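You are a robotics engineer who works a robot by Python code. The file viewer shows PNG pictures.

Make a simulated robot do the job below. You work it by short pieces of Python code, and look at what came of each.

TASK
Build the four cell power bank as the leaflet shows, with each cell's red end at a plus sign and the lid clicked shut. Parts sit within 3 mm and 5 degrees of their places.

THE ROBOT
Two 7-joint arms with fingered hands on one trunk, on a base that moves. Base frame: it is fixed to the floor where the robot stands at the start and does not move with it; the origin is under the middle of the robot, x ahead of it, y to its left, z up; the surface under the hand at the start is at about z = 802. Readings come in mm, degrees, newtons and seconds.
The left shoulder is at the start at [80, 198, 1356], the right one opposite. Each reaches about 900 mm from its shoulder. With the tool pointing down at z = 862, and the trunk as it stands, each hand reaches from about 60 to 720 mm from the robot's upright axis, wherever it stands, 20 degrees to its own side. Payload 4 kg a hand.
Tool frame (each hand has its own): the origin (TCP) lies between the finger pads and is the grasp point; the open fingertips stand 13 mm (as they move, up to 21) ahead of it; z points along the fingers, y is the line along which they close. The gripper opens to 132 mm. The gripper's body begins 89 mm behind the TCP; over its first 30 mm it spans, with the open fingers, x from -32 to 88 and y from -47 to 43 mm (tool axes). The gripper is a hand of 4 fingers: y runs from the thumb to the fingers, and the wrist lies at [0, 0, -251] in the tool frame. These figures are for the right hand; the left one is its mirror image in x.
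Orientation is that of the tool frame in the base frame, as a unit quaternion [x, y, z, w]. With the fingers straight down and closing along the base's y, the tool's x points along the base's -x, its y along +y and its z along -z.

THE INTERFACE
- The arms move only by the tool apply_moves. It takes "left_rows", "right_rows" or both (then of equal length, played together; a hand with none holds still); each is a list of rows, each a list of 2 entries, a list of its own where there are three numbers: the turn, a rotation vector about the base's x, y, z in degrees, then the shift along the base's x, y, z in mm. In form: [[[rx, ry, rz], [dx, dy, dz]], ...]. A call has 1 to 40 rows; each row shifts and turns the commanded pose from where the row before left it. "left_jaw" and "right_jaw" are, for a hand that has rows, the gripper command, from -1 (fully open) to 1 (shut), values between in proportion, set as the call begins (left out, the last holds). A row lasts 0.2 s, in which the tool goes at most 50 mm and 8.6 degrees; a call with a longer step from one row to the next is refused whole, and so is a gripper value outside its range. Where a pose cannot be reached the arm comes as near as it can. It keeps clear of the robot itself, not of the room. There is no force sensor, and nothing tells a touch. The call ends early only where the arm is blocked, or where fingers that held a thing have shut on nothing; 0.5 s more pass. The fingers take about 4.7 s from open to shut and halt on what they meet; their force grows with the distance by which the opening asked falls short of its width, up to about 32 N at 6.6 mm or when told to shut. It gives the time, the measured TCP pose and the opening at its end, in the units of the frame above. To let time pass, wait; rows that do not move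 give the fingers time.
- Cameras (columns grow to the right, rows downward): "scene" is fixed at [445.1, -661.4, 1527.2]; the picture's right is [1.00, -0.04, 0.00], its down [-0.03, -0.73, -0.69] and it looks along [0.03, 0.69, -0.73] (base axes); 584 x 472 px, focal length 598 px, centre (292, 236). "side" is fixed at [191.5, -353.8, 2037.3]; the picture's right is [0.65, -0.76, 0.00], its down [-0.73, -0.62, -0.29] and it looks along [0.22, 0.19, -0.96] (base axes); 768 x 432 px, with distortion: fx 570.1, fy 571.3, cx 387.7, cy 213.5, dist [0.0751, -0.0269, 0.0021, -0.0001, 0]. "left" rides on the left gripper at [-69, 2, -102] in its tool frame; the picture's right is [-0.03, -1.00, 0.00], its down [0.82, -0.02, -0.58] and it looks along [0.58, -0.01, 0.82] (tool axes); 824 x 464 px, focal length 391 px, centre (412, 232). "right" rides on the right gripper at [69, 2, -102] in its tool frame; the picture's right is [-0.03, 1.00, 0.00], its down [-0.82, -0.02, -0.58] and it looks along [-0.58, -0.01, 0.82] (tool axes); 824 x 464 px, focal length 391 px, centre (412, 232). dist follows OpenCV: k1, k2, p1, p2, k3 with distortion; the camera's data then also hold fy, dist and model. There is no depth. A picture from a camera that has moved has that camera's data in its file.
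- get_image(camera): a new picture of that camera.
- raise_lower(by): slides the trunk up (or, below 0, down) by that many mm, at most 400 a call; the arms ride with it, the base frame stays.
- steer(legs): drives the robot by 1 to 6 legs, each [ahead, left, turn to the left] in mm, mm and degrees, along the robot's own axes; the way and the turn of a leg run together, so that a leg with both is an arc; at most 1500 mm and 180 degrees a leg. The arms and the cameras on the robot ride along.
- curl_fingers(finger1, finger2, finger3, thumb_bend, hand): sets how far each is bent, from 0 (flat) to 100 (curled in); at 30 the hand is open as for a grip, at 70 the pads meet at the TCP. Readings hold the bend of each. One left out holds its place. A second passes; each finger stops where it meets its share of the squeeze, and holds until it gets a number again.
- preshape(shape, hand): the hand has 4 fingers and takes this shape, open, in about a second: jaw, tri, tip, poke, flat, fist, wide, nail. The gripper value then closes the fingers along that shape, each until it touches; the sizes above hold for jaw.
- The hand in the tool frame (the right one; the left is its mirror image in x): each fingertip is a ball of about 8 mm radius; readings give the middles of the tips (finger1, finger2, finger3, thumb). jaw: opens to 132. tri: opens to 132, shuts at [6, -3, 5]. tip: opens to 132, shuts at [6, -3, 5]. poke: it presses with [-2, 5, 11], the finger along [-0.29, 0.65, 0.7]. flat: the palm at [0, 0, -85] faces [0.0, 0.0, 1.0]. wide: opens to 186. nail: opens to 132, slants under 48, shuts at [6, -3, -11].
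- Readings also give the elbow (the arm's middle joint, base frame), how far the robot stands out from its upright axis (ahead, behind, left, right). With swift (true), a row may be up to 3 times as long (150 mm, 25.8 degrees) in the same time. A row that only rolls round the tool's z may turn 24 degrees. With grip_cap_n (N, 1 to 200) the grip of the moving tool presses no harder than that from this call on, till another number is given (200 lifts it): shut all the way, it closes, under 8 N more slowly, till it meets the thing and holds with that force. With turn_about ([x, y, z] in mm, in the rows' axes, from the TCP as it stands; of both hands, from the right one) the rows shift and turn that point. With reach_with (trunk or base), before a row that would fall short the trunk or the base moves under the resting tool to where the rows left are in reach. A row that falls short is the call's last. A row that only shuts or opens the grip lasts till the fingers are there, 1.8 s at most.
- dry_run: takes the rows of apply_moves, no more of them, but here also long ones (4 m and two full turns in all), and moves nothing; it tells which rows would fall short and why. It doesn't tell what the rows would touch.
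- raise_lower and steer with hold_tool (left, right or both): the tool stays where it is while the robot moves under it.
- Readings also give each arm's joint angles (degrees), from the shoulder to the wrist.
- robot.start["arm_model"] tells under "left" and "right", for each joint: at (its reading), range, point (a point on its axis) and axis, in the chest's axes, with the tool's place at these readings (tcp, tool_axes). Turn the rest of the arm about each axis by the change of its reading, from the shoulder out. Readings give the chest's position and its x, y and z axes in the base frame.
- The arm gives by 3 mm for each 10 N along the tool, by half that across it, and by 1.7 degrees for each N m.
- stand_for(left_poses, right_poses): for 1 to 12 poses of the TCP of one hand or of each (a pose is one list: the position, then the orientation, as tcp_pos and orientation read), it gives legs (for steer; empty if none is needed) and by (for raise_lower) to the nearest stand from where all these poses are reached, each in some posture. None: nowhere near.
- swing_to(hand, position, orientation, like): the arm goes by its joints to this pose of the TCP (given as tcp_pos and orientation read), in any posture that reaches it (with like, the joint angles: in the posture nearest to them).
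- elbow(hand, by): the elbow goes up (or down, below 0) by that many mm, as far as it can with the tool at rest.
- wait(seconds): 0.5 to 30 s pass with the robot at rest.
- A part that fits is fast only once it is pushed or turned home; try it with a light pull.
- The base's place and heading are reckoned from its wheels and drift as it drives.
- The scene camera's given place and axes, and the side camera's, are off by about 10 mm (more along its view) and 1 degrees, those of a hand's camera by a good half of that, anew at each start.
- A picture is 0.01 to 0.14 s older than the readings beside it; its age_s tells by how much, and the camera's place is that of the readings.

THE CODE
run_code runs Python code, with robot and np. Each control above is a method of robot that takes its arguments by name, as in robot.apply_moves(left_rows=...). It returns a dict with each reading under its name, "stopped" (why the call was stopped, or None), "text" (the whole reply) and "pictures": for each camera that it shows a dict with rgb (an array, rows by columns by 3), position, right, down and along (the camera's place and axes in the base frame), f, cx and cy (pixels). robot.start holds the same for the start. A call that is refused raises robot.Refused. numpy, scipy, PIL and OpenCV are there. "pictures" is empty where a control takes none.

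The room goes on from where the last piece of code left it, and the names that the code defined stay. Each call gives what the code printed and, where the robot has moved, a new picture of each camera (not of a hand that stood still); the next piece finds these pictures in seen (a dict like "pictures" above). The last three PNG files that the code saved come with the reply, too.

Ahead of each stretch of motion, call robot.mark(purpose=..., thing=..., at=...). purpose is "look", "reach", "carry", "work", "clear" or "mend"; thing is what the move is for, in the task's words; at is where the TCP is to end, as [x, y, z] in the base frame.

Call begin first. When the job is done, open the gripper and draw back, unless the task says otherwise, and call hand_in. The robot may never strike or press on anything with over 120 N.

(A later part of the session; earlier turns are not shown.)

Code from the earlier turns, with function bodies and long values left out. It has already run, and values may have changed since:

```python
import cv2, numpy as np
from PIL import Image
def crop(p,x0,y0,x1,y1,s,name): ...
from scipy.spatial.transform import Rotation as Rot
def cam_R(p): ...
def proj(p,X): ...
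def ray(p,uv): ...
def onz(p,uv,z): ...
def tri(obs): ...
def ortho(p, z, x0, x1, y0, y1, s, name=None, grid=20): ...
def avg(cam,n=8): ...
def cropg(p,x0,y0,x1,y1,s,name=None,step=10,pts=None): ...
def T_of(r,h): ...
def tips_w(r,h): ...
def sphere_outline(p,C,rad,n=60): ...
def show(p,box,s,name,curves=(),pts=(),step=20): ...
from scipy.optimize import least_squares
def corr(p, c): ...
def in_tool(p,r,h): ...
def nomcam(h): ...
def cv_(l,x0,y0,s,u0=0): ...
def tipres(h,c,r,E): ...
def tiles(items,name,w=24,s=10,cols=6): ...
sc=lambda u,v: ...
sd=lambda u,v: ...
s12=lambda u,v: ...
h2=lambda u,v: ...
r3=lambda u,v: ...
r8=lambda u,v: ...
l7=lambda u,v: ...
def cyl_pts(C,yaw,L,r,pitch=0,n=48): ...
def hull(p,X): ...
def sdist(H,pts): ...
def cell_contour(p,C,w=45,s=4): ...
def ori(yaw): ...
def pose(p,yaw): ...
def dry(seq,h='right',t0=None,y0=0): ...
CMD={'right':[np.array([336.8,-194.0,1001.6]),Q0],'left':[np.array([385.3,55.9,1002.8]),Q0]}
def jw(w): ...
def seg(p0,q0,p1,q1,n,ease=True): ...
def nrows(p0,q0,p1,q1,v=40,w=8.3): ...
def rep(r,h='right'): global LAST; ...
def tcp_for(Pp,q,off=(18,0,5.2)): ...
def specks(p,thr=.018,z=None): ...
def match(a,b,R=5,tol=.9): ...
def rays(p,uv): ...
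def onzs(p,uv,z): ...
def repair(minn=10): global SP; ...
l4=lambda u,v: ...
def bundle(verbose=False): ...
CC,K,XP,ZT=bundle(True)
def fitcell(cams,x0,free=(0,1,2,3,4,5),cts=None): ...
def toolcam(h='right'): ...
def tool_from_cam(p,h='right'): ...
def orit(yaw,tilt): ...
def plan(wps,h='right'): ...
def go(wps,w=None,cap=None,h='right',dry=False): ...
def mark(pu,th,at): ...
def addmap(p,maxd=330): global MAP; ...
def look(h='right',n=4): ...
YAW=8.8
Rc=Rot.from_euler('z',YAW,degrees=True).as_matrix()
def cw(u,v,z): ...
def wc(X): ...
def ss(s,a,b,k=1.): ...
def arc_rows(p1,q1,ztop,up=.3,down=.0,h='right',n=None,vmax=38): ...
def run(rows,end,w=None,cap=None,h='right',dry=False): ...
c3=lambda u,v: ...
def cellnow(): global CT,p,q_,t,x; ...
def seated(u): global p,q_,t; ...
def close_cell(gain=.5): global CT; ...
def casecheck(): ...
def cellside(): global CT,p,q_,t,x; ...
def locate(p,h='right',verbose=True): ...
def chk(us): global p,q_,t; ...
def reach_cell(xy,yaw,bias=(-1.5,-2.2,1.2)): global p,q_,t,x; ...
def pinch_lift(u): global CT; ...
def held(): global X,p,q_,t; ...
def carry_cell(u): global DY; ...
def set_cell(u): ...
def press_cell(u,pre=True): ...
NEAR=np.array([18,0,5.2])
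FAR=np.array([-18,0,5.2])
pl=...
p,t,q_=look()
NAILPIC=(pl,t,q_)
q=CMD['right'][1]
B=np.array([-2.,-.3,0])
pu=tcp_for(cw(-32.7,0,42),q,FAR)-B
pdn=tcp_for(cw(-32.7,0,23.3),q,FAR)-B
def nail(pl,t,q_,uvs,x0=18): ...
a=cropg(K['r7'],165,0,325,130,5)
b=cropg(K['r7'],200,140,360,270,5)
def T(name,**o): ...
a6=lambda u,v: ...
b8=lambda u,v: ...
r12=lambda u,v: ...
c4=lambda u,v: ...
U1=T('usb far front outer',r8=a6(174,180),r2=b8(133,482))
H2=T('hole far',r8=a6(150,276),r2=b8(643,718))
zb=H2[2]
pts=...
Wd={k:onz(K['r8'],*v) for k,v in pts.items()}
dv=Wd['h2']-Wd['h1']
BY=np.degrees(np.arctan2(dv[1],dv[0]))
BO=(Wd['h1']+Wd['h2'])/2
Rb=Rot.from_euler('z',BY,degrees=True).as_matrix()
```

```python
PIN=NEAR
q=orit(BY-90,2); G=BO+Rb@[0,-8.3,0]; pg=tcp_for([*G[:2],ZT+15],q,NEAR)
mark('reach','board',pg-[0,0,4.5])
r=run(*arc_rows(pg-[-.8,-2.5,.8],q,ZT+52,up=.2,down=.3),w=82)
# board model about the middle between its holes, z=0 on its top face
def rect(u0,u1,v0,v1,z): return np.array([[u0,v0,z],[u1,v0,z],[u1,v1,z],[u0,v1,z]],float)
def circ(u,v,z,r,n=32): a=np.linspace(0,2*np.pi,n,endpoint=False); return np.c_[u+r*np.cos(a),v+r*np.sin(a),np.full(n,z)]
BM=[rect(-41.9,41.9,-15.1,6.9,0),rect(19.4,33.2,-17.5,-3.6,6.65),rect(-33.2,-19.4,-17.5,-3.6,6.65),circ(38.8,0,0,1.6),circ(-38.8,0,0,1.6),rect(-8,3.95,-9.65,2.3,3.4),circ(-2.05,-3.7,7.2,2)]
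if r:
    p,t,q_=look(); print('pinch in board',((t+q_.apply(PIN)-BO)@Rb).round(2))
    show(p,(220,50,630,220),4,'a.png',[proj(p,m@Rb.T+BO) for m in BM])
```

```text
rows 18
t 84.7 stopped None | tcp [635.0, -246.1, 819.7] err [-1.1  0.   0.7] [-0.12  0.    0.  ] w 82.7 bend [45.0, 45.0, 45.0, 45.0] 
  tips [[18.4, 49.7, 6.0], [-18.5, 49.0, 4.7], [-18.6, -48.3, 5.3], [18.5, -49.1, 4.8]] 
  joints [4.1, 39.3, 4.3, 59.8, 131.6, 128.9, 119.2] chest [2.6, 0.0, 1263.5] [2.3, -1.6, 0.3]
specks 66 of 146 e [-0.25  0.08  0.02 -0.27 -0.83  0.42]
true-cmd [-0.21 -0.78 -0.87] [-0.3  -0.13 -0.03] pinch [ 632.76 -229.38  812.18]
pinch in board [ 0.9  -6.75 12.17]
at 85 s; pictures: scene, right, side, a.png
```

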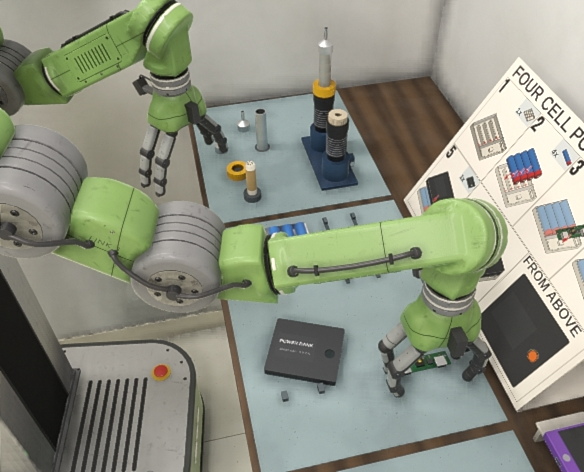

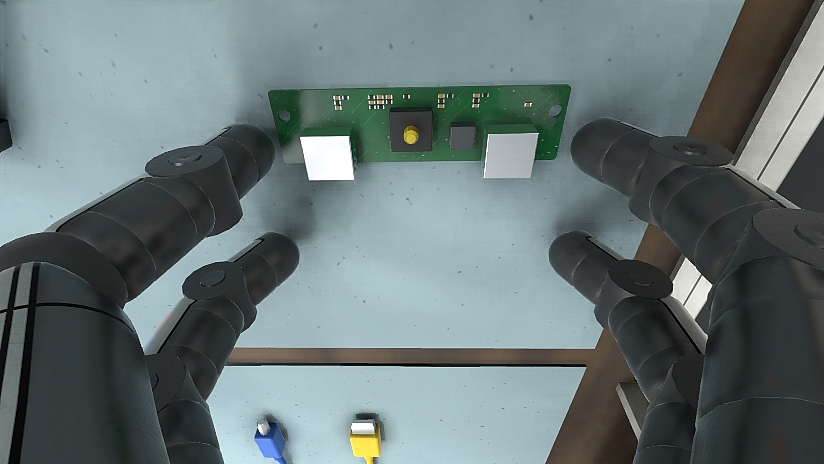

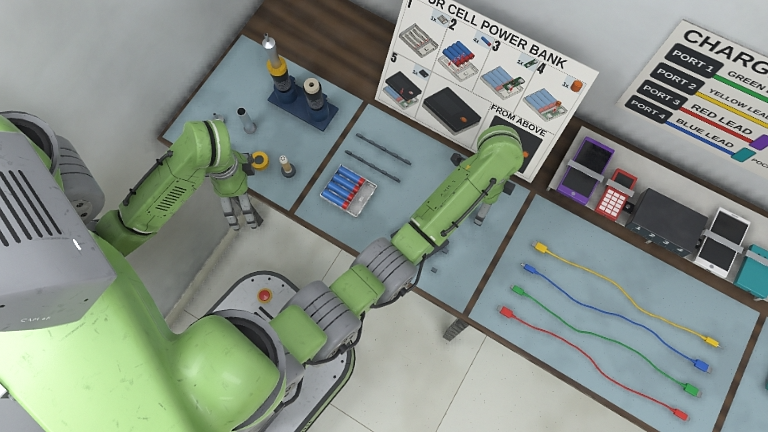

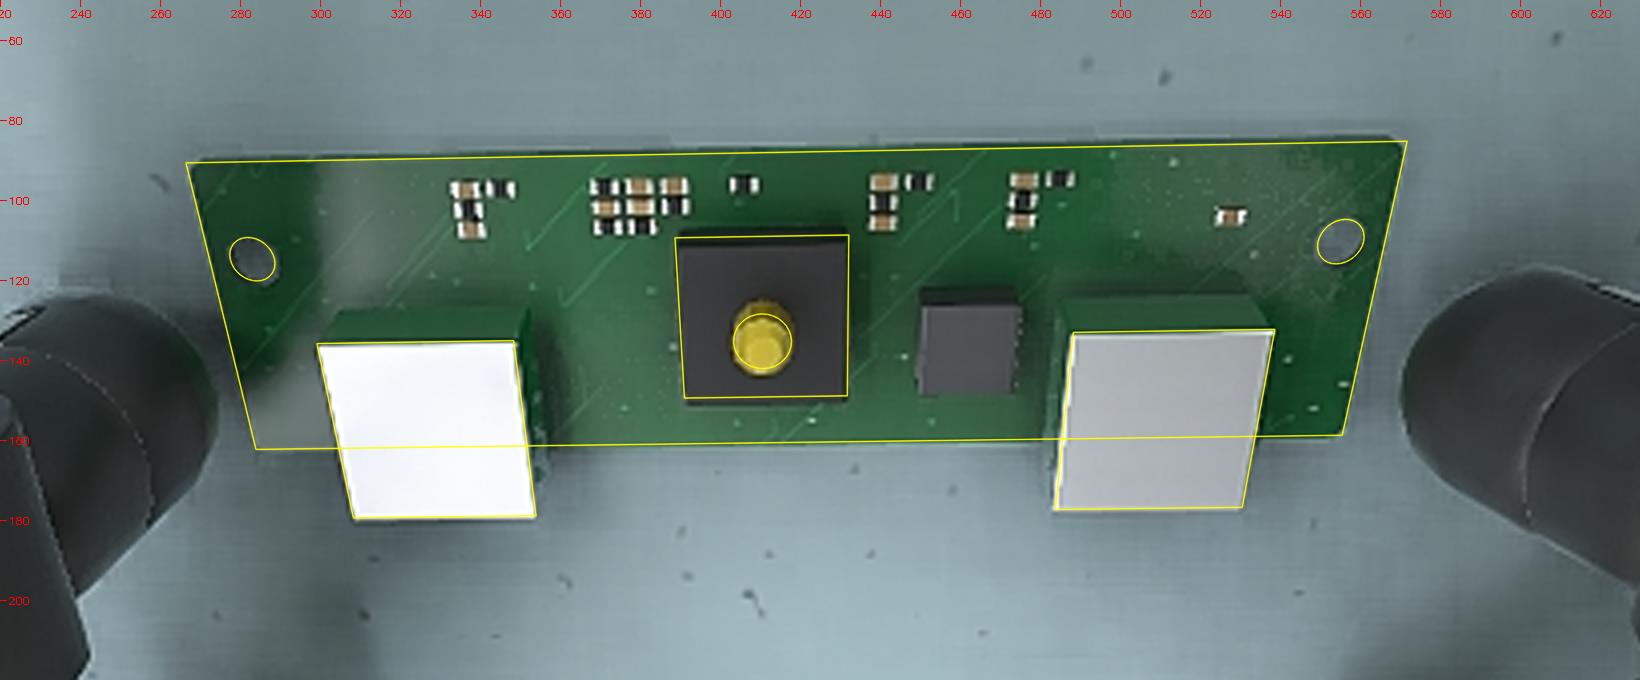

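```python
K['r15']=p; addmap(p,220)
d4=lambda u,v:(220+u/4,50+v/4)
SWT=T('plunger',r15=d4(763,353),r8=a6(748,317)); print(((SWT-BO)@Rb).round(2))
X_=T('sw corner',r15=d4(847,402),r8=a6(653,215)); print(((X_-BO)@Rb).round(2))
q=CMD['right'][1]; p1=CMD['right'][0]+Rb@[-.7,-1.8,-3.6]
go([(p1,q,2)]); p,t,q_=look(); print('pinch in board',((t+q_.apply(PIN)-BO)@Rb).round(2))
go([(p1,q,6)],w=57,cap=9)
p,t,q_=look(); print('pinch in board',((t+q_.apply(PIN)-BO)@Rb).round(2))
show(p,(220,50,630,220),4,'a.png',[proj(p,m@Rb.T+BO) for m in BM]);
```

```text
plunger [ 629.45 -227.56  807.67] h 8.72 case [ 139.99 -263.24] [[-0.1, 0.0], [-0.1, -0.0]]
[-2.03 -4.37  7.65]
sw corner [ 636.3  -232.09  803.73] h 4.79 case [ 146.06 -268.76] [[-0.1, -0.0], [-0.1, 0.0]]
[  3.92 -10.03   3.72]
t 85.6 stopped None | tcp [634.4, -247.7, 816.5] err [-1.3  0.3  1.1] [ 0.   -0.39  0.08] w 82.7 bend [45.0, 45.0, 45.0, 45.0] 
  tips [[17.5, 49.2, 5.9], [-18.5, 49.0, 4.7], [-18.6, -48.3, 5.3], [18.5, -49.1, 4.8]] 
  joints [4.3, 38.9, 4.2, 60.1, 132.3, 128.2, 119.3] chest [2.5, -0.5, 1261.9] [2.3, -1.6, 0.3]
specks 101 of 152 e [-0.1   0.13  0.09  0.45  0.3   0.82]
true-cmd [-0.59  0.06  0.7 ] [-0.15 -0.47  0.1 ] pinch [ 631.99 -230.43  810.18]
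pinch in board [-0.03 -7.64 10.16]
t 87.9 stopped None | tcp [635.5, -247.8, 815.9] err [-0.2  0.2  0.5] [ 0.   -0.39  0.01] w 57.9 bend [50.0, 56.0, 56.0, 51.0] 
  tips [[17.8, 41.8, 5.1], [-17.7, 32.4, 5.3], [-17.3, -32.4, 4.2], [18.2, -38.9, 4.7]] 
  joints [4.4, 39.0, 4.2, 60.1, 132.3, 128.2, 119.3] chest [2.7, -0.7, 1261.8] [2.3, -1.6, 0.3]
specks 75 of 123 e [-0.07  0.21  0.06  0.65 -1.36 -0.3 ]
true-cmd [-0.17 -0.65  0.93] [-0.09 -0.54  0.04] pinch [ 632.44 -231.13  810.42]
pinch in board [ 0.29 -8.41 10.41]
at 88 s; pictures: scene, right, side, a.png
```

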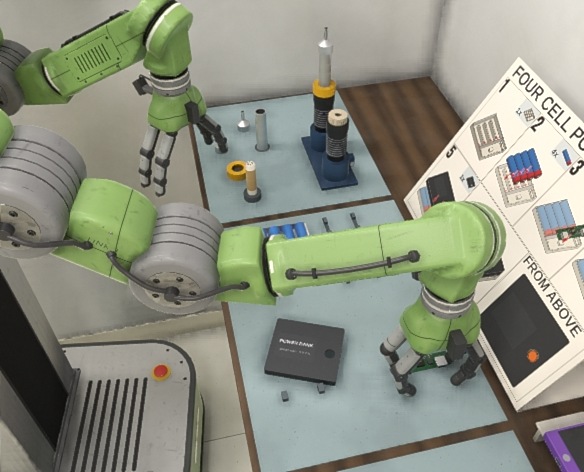

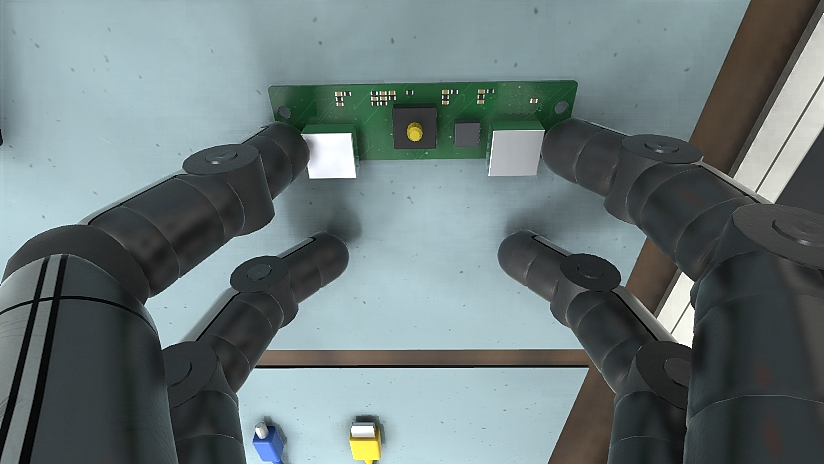

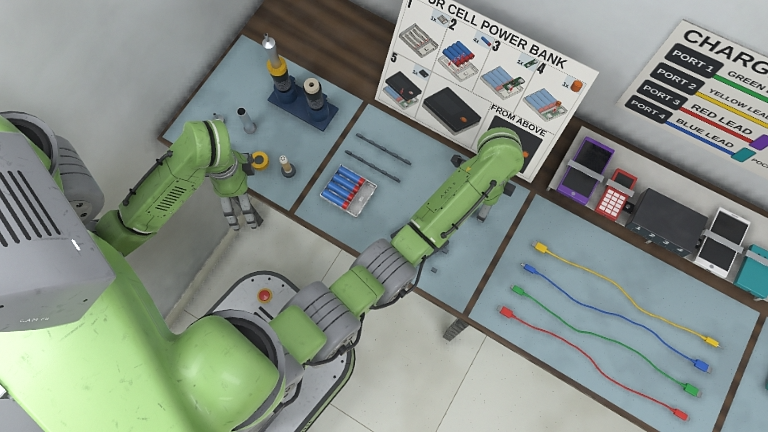

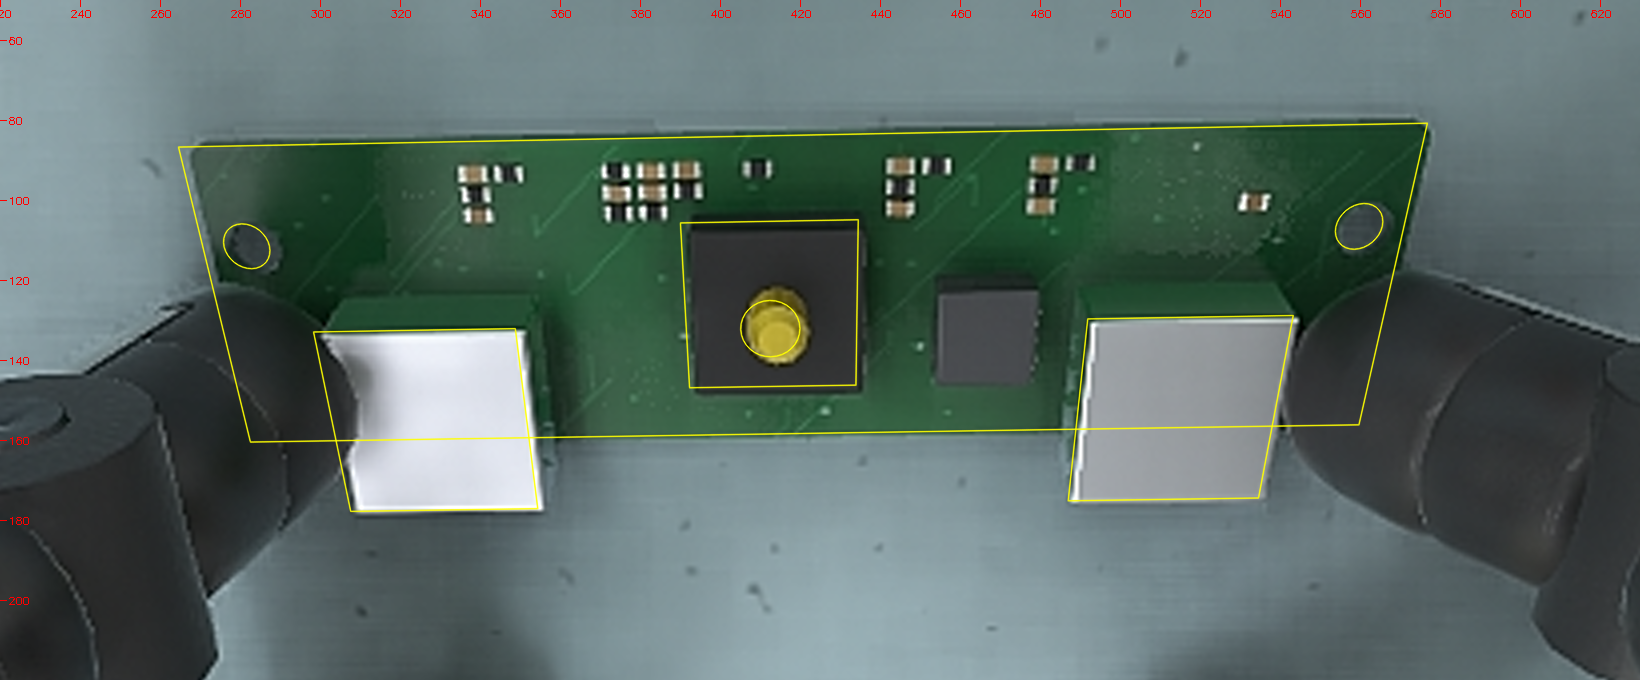

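```python
mark('carry','board',tcp_for(cw(0,-52.4,22),orit(YAW-90,2),NEAR))
go([(CMD['right'][0]+[0,0,14],CMD['right'][1],2)])
p,t,q_=look()
REF=K['r15']
fe=[(d4(465,189),.6),(d4(471,230),.6),(d4(604,187),.6),(d4(674,186),.6),(d4(743,185),.6),(d4(883,183),.6),(d4(882,223),.6),(d4(1023,180),.6),(d4(1021,221),.6),(d4(1230,217),.6),(d4(319,345),6.65),(d4(514,342),6.65),(d4(535,517),6.65),(d4(355,519),6.65),(d4(1072,333),6.65),(d4(1274,331),6.65),(d4(1056,510),6.65),(d4(1242,508),6.65),(d4(763,353),7.65)]
FB=np.array([(onz(REF,uv,BO[2]+z)-BO)@Rb for uv,z in fe])
def patch(pc,Rm,Om,c,half,s=6):
    g=np.arange(-half*s,half*s+1)/s; U,V=np.meshgrid(g,g); Xp=np.stack([U+c[0],V+c[1],np.full_like(U,c[2])],-1)@Rm.T+Om
    uv=proj(pc,Xp).astype(np.float32); return cv2.remap(pc['rgb'],uv[...,0],uv[...,1],cv2.INTER_LINEAR).astype(np.float32)
def track(p,R0,O0,verbose=True):
    for it,sr in enumerate((3,1.5,1)):
        obs=[];pts=[]
        for c in FB:
            a=patch(REF,Rb,BO,c,2.5); b=patch(p,R0,O0,c,2.5+sr); m=cv2.matchTemplate(b,a,cv2.TM_CCOEFF_NORMED)
            j,i=np.unravel_index(m.argmax(),m.shape)
            if m[j,i]<.7 or not(0<i<m.shape[1]-1 and 0<j<m.shape[0]-1): continue
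            di=(m[j,i-1]-m[j,i+1])/2/(m[j,i-1]-2*m[j,i]+m[j,i+1]);dj=(m[j-1,i]-m[j+1,i])/2/(m[j-1,i]-2*m[j,i]+m[j+1,i])
            obs.append(proj(p,O0+R0@(c+[(i+di)/6-sr,(j+dj)/6-sr,0])));pts.append(c)
        obs=np.array(obs);pts=np.array(pts)
        if len(obs)<6: print('lost',len(obs)); return None,None
        f=lambda a:(proj(p,pts@(Rot.from_rotvec(a[:3]).as_matrix()@R0).T+O0+a[3:])-obs).ravel()
        s=least_squares(f,np.zeros(6),loss='soft_l1',f_scale=.3); R0=Rot.from_rotvec(s.x[:3]).as_matrix()@R0;O0=O0+s.x[3:]
    if verbose: print('board pts',len(obs),'res',np.median(np.abs(s.fun)).round(2),'in case',wc(O0).round(2),'rot',np.degrees(Rot.from_matrix(Rc.T@R0).as_rotvec()).round(2),'in tool',q_.inv().apply(O0-t).round(2))
    return R0,O0
Rn,On=track(p,Rb,t+q_.apply(PIN)-Rb@[-.1,-8.4,10.4])
if Rn is None: Rn,On=track(p,Rb,BO)
if Rn is not None: show(p,(220,30,630,220),3,'a.png',[proj(p,m@Rn.T+On) for m in BM])
```

```text
t 88.8 stopped None | tcp [633.7, -248.5, 828.9] err [-2.  -0.5 -0.5] [ 0.06 -0.14  0.  ] w 58.3 bend [50.0, 55.0, 56.0, 51.0] 
  tips [[18.2, 41.0, 6.4], [-17.7, 32.4, 5.3], [-18.5, -32.1, 5.3], [19.2, -39.3, 5.9]] 
  joints [4.4, 39.0, 5.3, 62.1, 128.3, 133.9, 115.5] chest [2.6, -0.3, 1255.2] [2.3, -1.6, 0.3]
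specks 78 of 127 e [-0.08  0.12  0.15  0.17 -0.24  1.38]
true-cmd [-1.48 -1.21 -1.26] [-0.26 -0.32 -0.  ] pinch [ 631.12 -231.7   822.19]
board pts 19 res 0.05 in case [ 141.01 -259.28   12.44] rot [-0.    0.07  1.15] in tool [26.74  0.14 15.66]
at 89 s; pictures: scene, right, side, a.png
```

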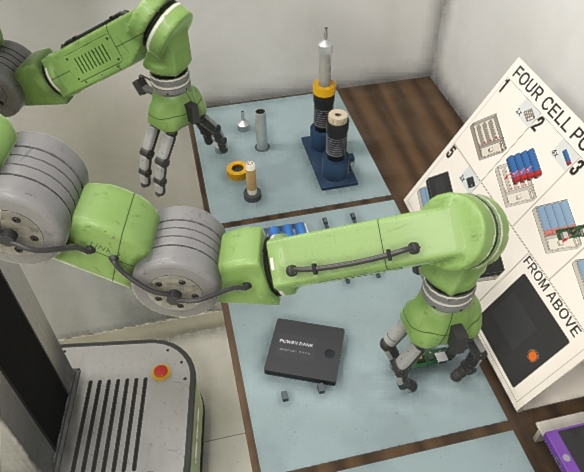

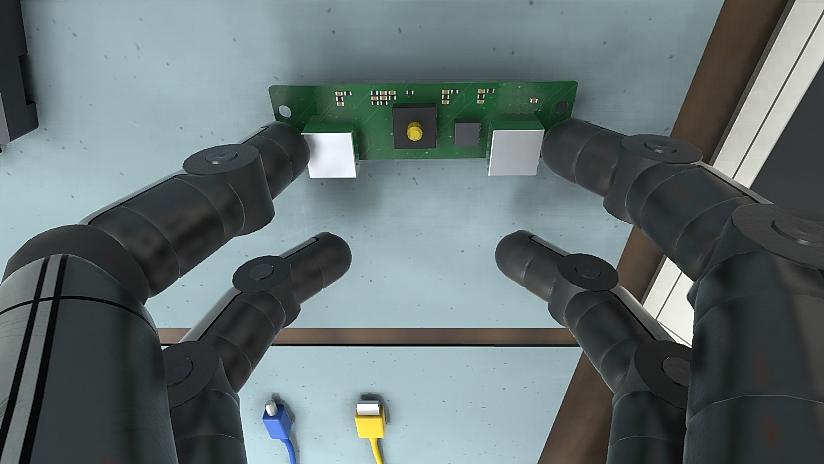

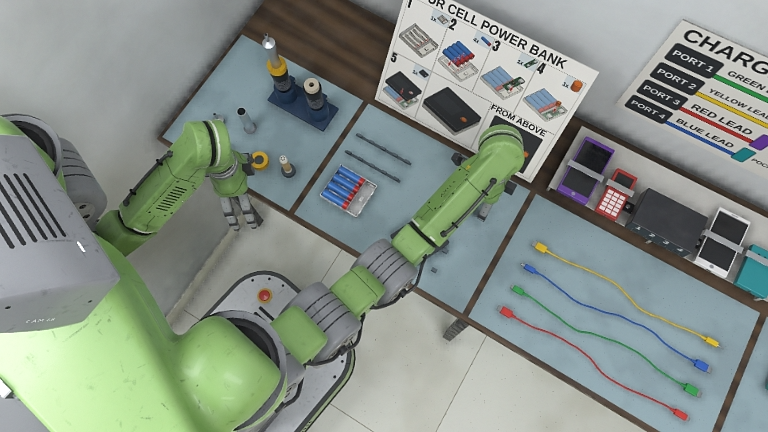

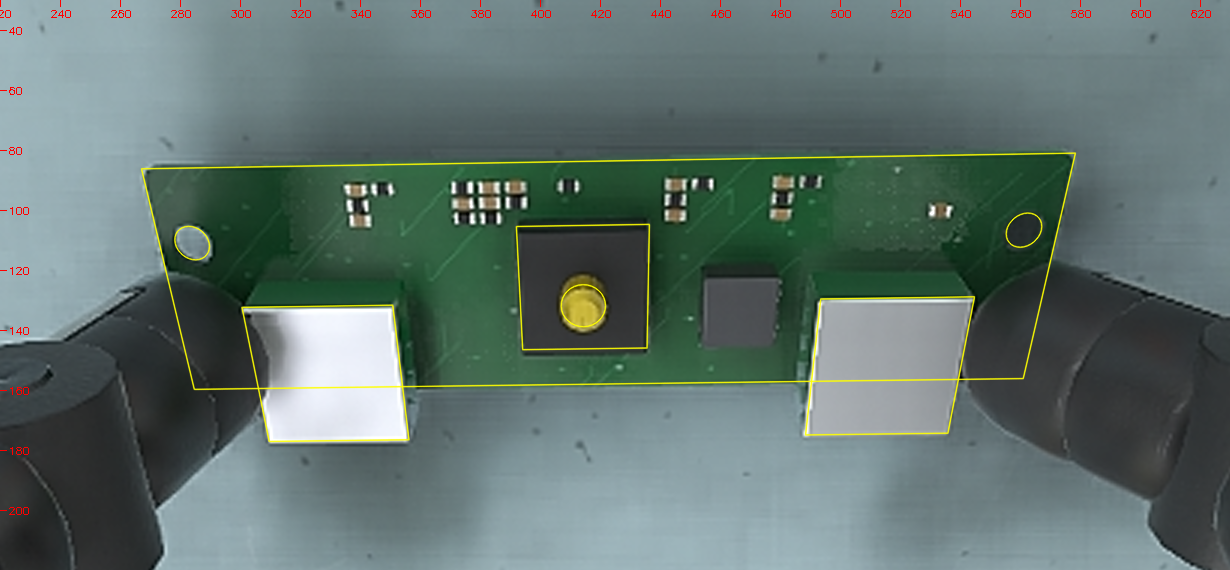

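```python
BT_=q_.inv().apply(On-t); BR_=q_.inv().as_matrix()@Rn
q=Rot.from_euler('z',-1.2,degrees=True)*CMD['right'][1]
ph=tcp_for(cw(0,-44,22),q,BT_)-[-1.5,.1,.5]
mark('carry','board',ph-[0,0,10])
r=run(*arc_rows(ph,q,ZT+44,up=.25,down=.25,vmax=25))
def boardnow(name='a.png'):
    global p,t,q_,Rn,On,BT_,BR_
    p,t,q_=look(); a,b=track(p,q_.as_matrix()@BR_,t+q_.apply(BT_))
    if a is not None:
        Rn,On=a,b; BT_=q_.inv().apply(On-t); BR_=q_.inv().as_matrix()@Rn
    show(p,(230,10,620,210),4,name,[] ,pts=[proj(p,cw(s_*38.7,-44,11)) for s_ in(1,-1)])
if r: boardnow()
```

```text
rows 18
t 92.9 stopped None | tcp [460.4, -58.8, 837.0] err [-2.6 -0.5 -0. ] [ 0.14 -0.08  0.06] w 57.4 bend [50.0, 56.0, 56.0, 51.0] 
  tips [[18.8, 40.6, 5.5], [-18.4, 30.4, 4.6], [-18.0, -31.4, 5.4], [19.3, -39.1, 4.6]] 
  joints [-21.2, -4.6, 42.8, 79.6, 104.0, 163.5, 117.4] chest [1.7, 1.0, 1256.3] [2.3, -1.6, 0.3]
specks 70 of 111 e [-0.2   0.21 -0.09  0.37 -1.86  0.64]
true-cmd [-1.85  0.08 -1.46] [-0.1  -0.22  0.27] pinch [458.31 -40.66 829.71]
board pts 18 res 0.06 in case [ -0.57 -43.97  20.02] rot [1.01 0.35 0.18] in tool [26.78 -0.01 15.63]
at 93 s; pictures: scene, right, side, a.png
```

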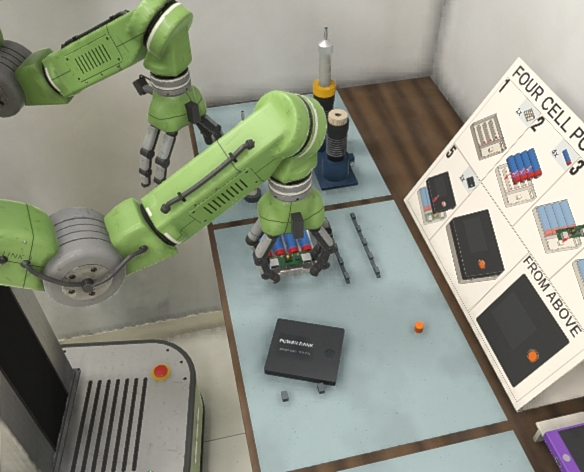

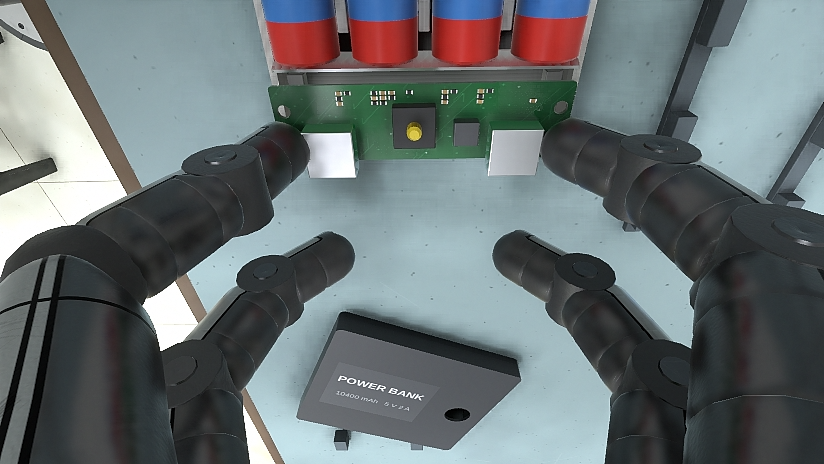

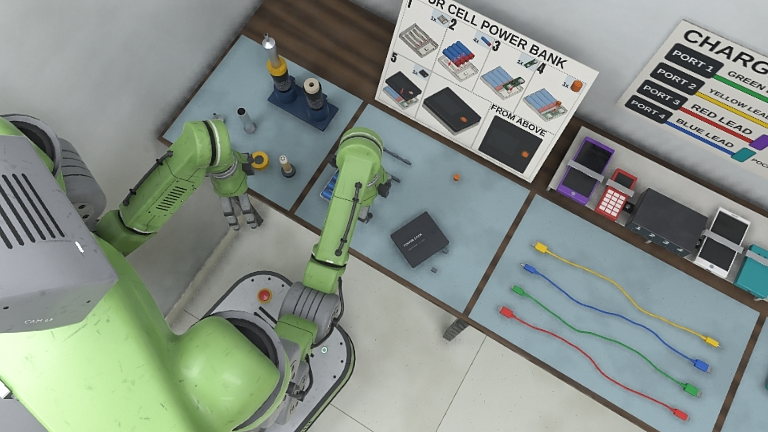

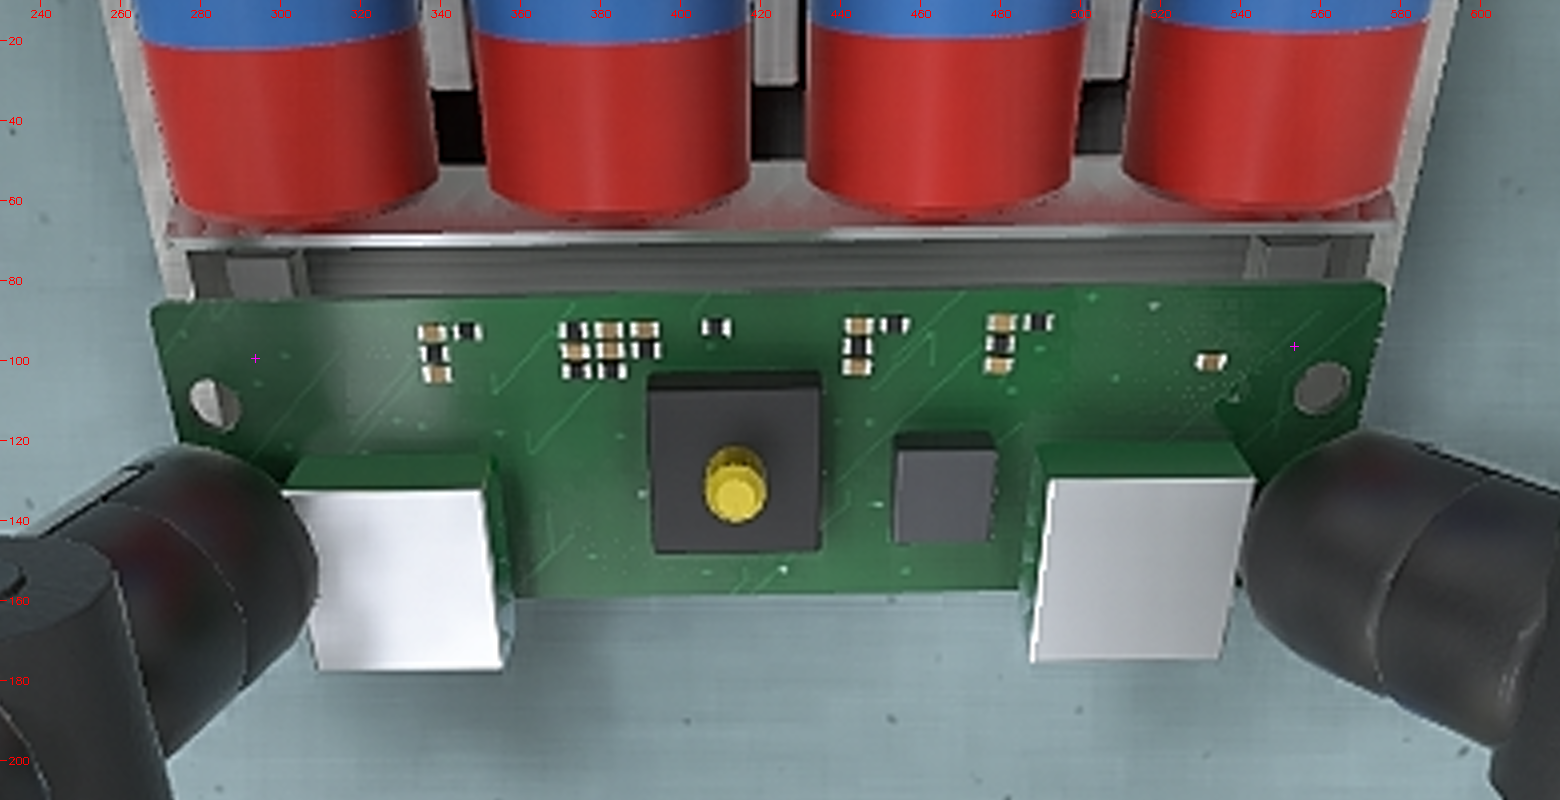

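```python
K['r16']=p; e4=lambda u,v:(230+u/4,10+v/4)
for nm,uv,z in(('wl',(187,252),10.9),('wl',(195,295),10.9),('wr',(1373,236),10.9),('wr',(1365,278),10.9),('ol',(160,280),10.9),('or',(1393,275),10.9),('ledge',(227,258),5.5),('ledge',(290,257),5.5),('ledge',(1266,243),5.5),('ledge',(1329,242),5.5),('rib',(452,90),10.6),('rib',(776,86),10.6),('rib',(1103,79),10.6),('pl',(168,243),16.1),('pl',(1392,226),16.1)):
    print(nm,wc(onz(p,e4(*uv),ZT+z)).round(2))
for k,uvs in(('r7',[((165+438/5,135/5),10.9),((200+562/5,140+473/5),10.9),((165+458/5,105/5),5.5),((165+125/5,62/5),10.9),((165+148/5,238/5),10.9),((165+258/5,514/5),10.9),((200+450/5,140+513/5),10.9),((333,86),10.6),((514,84),10.6)]),('r3',[((180+555/5,600/5),10.9),(c3(562,210),10.6),(c3(1080,207),10.6),((180+350/5,659/5),10.9)])):
    print(k,[wc(onz(K[k],uv,ZT+z)).round(2)[:2].tolist() for uv,z in uvs])
pl=locate(avg('left'),'left')
show(pl,(300,380,480,464),7,'b.png',[proj(pl,m@Rn.T+On) for m in BM[:1]+BM[3:5]],pts=[proj(pl,cw(s_*38.7,-44,11)) for s_ in(1,-1)]);
```

```text
wl [-42.14 -36.34  10.9 ]
wl [-42.24 -39.36  10.9 ]
wr [ 42.77 -36.27  10.9 ]
wr [ 42.87 -39.16  10.9 ]
ol [-44.56 -38.27  10.9 ]
or [ 44.83 -38.98  10.9 ]
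ledge [-41.09 -38.24   5.5 ]
ledge [-36.3  -38.22   5.5 ]
ledge [ 36.97 -38.1    5.5 ]
ledge [ 41.63 -38.09   5.5 ]
rib [-21.74 -26.08  10.6 ]
rib [  0.32 -26.12  10.6 ]
rib [ 22.4  -25.99  10.6 ]
pl [-41.5  -34.35  16.1 ]
pl [ 41.96 -34.26  16.1 ]
r7 [[-38.7, -44.02], [38.33, -43.92], [-38.53, -44.6], [-42.42, -58.94], [-33.85, -61.35], [-17.99, -61.34], [42.86, -54.04], [-22.42, -25.71], [-22.14, 26.46]]
r3 [[38.09, -44.25], [21.61, -26.27], [21.66, 25.87], [42.48, -59.45]]
specks 60 of 74 e [ 0.02 -0.12  0.09 -0.55 -1.1  -0.62]
at 93 s; pictures: b.png
```

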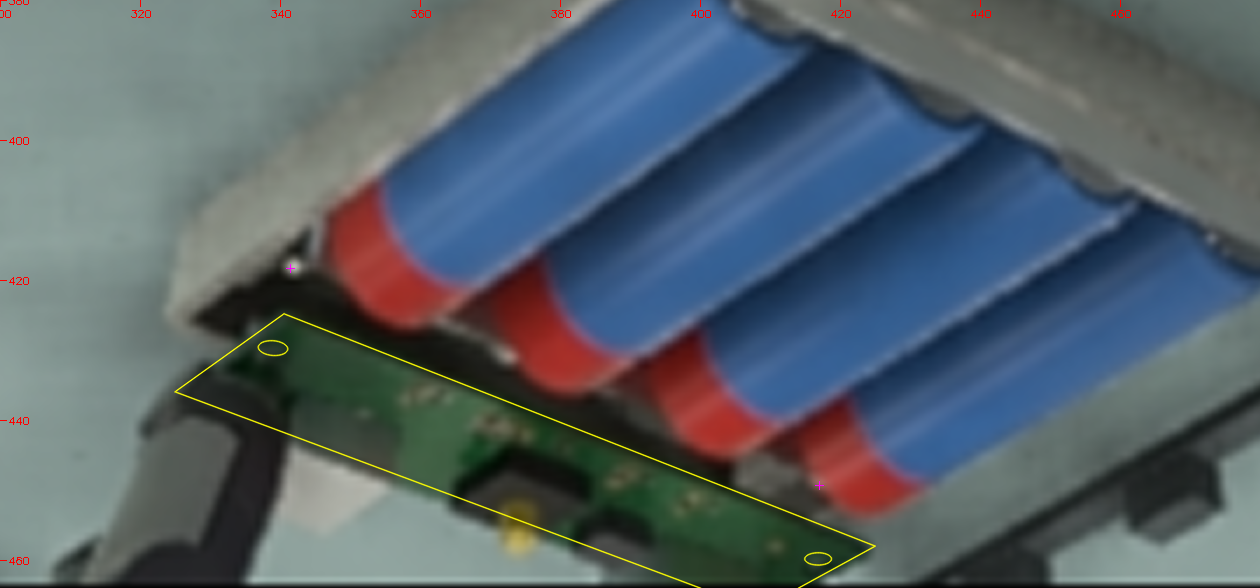

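```python
q=Rot.from_euler('z',-.15,degrees=True)*CMD['right'][1]
go([(CMD['right'][0]+Rc@[.85,-.25,-7.4],q,4)]); boardnow()
```

```text
t 94.2 stopped None | tcp [464.2, -60.0, 828.6] err [ 0.4 -1.6 -1. ] [ 0.05 -0.01 -0.2 ] w 58.5 bend [50.0, 55.0, 55.0, 51.0] 
  tips [[17.6, 41.5, 5.7], [-18.1, 32.2, 4.8], [-18.4, -31.8, 4.9], [19.1, -38.6, 6.0]] 
  joints [-21.0, -4.0, 40.9, 79.1, 109.2, 157.9, 122.9] chest [1.0, -0.2, 1260.5] [2.3, -1.6, 0.3]
specks 73 of 108 e [-0.23  0.13 -0.02  1.14 -0.85  0.47]
true-cmd [-0.4  -0.72 -1.31] [-0.12 -0.1  -0.07] pinch [460.78 -41.55 822.45]
board pts 19 res 0.06 in case [  2.04 -45.27  12.28] rot [ 0.4   0.04 -0.3 ] in tool [26.76  0.24 16.11]
at 94 s; pictures: scene, right, side, a.png
```

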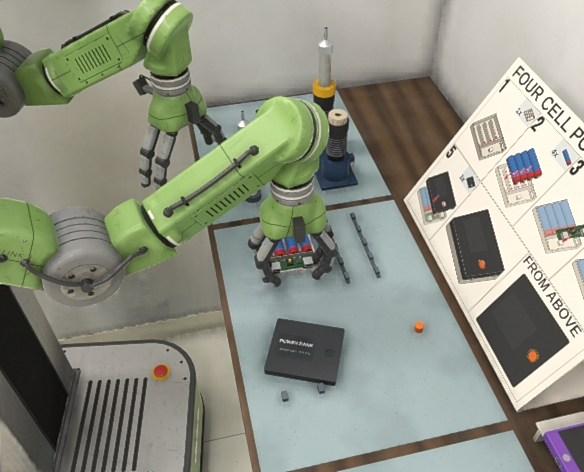

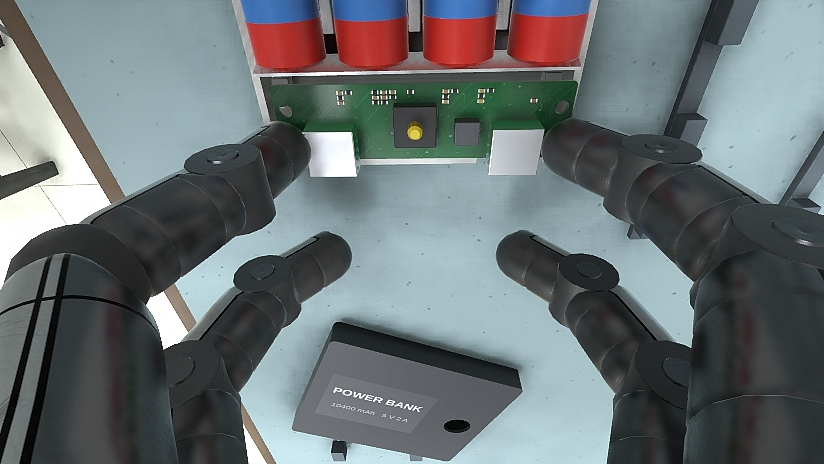

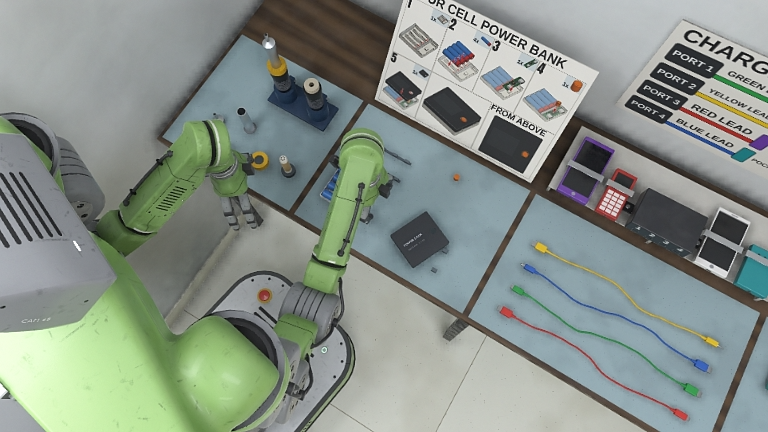

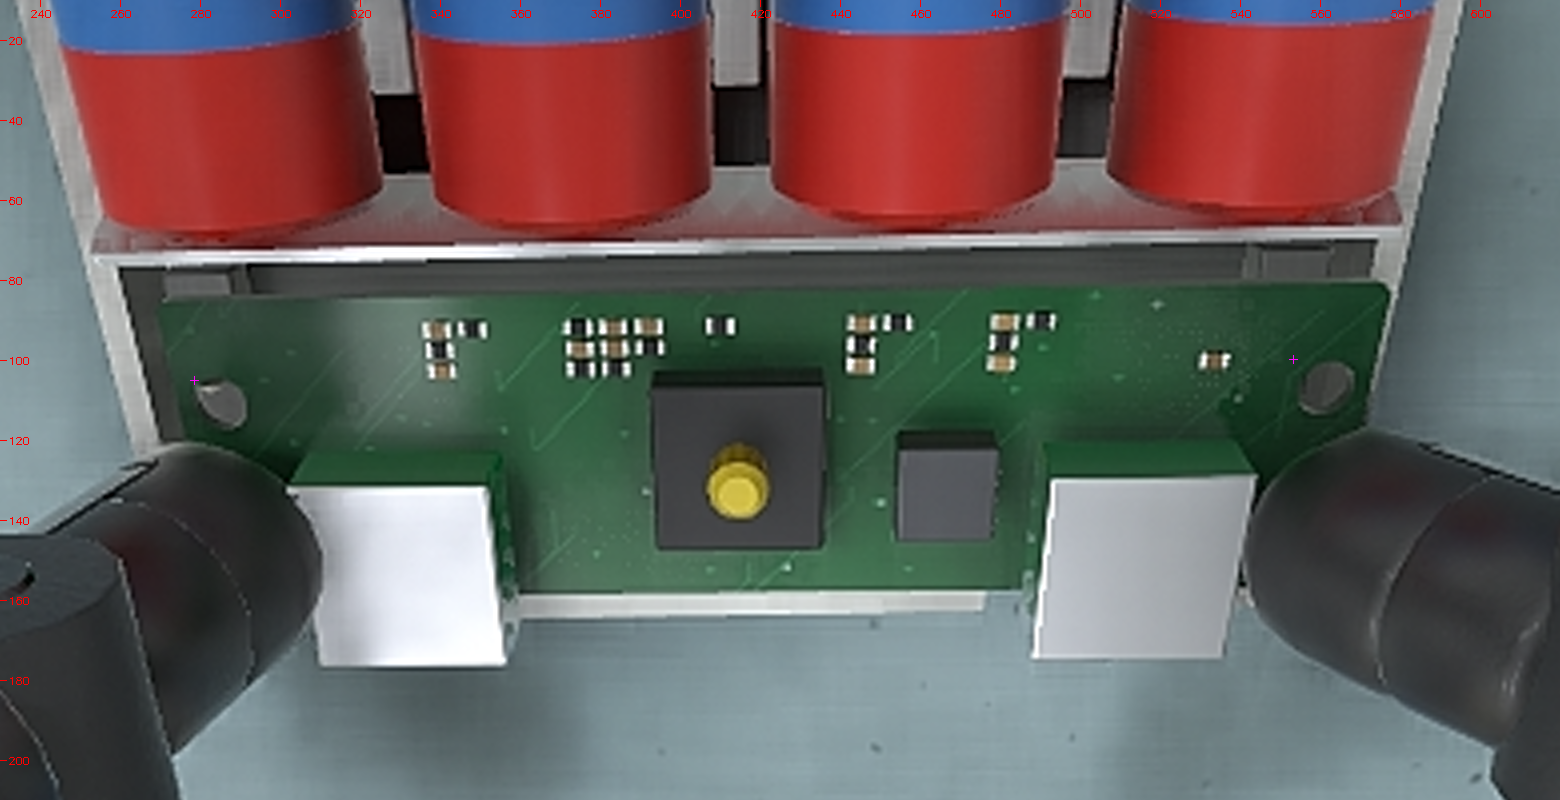

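```python
for nm,uv,z in(('wl',(118,268),10.9),('wr',(1379,240),10.9),('rib',(393,95),10.6),('rib',(736,86),10.6),('rib',(1085,78),10.6)): print(nm,wc(onz(p,e4(*uv),ZT+z)).round(2))
q=Rot.from_euler('z',.2,degrees=True)*CMD['right'][1]
go([(CMD['right'][0]+Rc@[-1.5,.9,.3],q,2)]); boardnow()
```

```text
wl [-42.17 -36.31  10.9 ]
wr [ 42.91 -36.2   10.9 ]
rib [-21.78 -26.1   10.6 ]
rib [  0.21 -26.05  10.6 ]
rib [ 22.31 -26.07  10.6 ]
t 95.1 stopped None | tcp [462.6, -58.3, 830.5] err [ 0.4 -0.5  0.6] [0.04 0.16 0.25] w 56.8 bend [50.0, 57.0, 57.0, 51.0] 
  tips [[18.3, 41.7, 6.1], [-17.9, 29.5, 5.2], [-18.4, -29.4, 5.4], [18.7, -39.4, 4.9]] 
  joints [-21.2, -4.4, 41.5, 79.0, 108.9, 158.2, 122.2] chest [0.9, -0.2, 1260.5] [2.3, -1.6, 0.3]
specks 67 of 105 e [-0.24  0.09 -0.02  0.74 -1.21  0.69]
true-cmd [-0.61 -0.31 -1.39] [-0.14 -0.04  0.28] pinch [458.78 -40.5  822.67]
board pts 19 res 0.06 in case [  0.18 -43.92  12.55] rot [0.29 0.14 0.27] in tool [26.76  0.29 16.05]
at 95 s; pictures: scene, side, a.png
```

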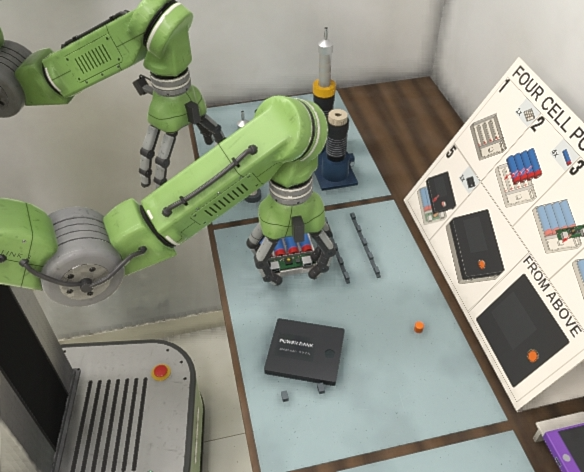

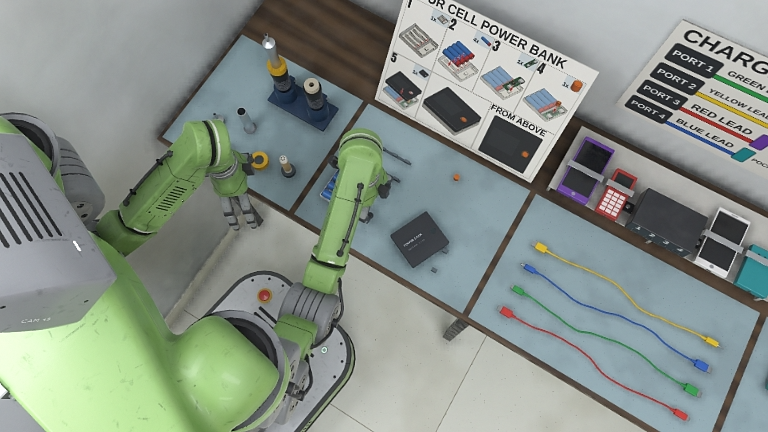

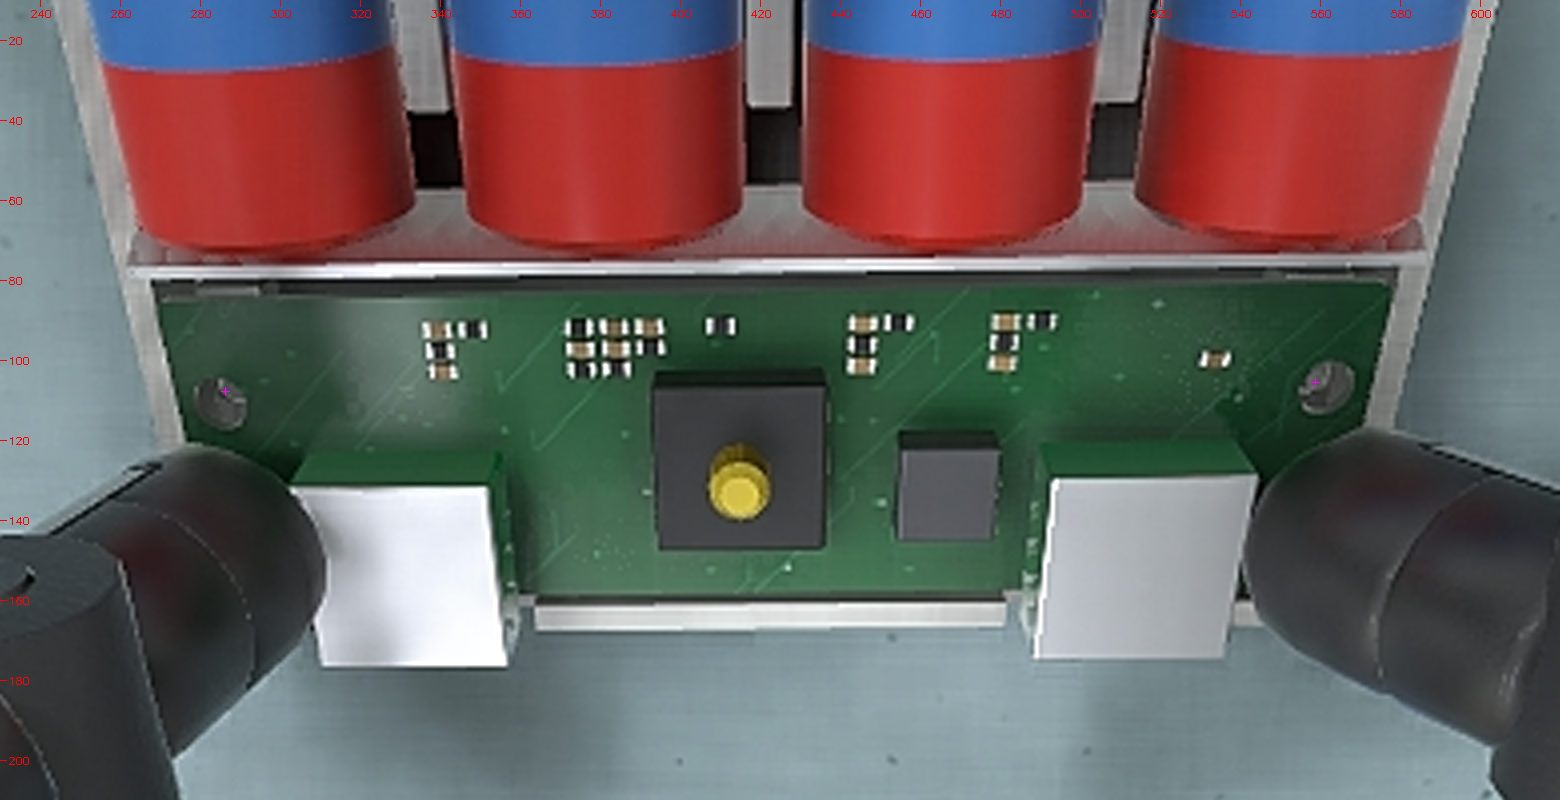

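```python
go([(CMD['right'][0]+Rc@[0,-.1,-2.3],CMD['right'][1],2)]); boardnow()
```

```text
t 96.0 stopped None | tcp [462.1, -59.3, 827.4] err [-0.1 -1.4 -0.2] [0.04 0.16 0.17] w 55.4 bend [50.0, 59.0, 59.0, 52.0] 
  tips [[17.7, 39.8, 6.1], [-18.0, 27.5, 4.2], [-17.8, -26.5, 4.2], [19.1, -38.7, 5.2]] 
  joints [-21.1, -4.6, 41.2, 78.8, 111.0, 156.0, 124.2] chest [1.6, 1.1, 1261.3] [2.3, -1.6, 0.3]
specks 63 of 96 e [-0.17  0.11 -0.12  0.69 -1.79 -0.85]
true-cmd [-0.66 -0.7  -1.09] [-0.16  0.03  0.21] pinch [458.75 -41.   820.67]
board pts 18 res 0.05 in case [ -0.22 -44.4   10.58] rot [0.21 0.22 0.18] in tool [26.78  0.   16.01]
at 96 s; pictures: scene, side, a.png
```

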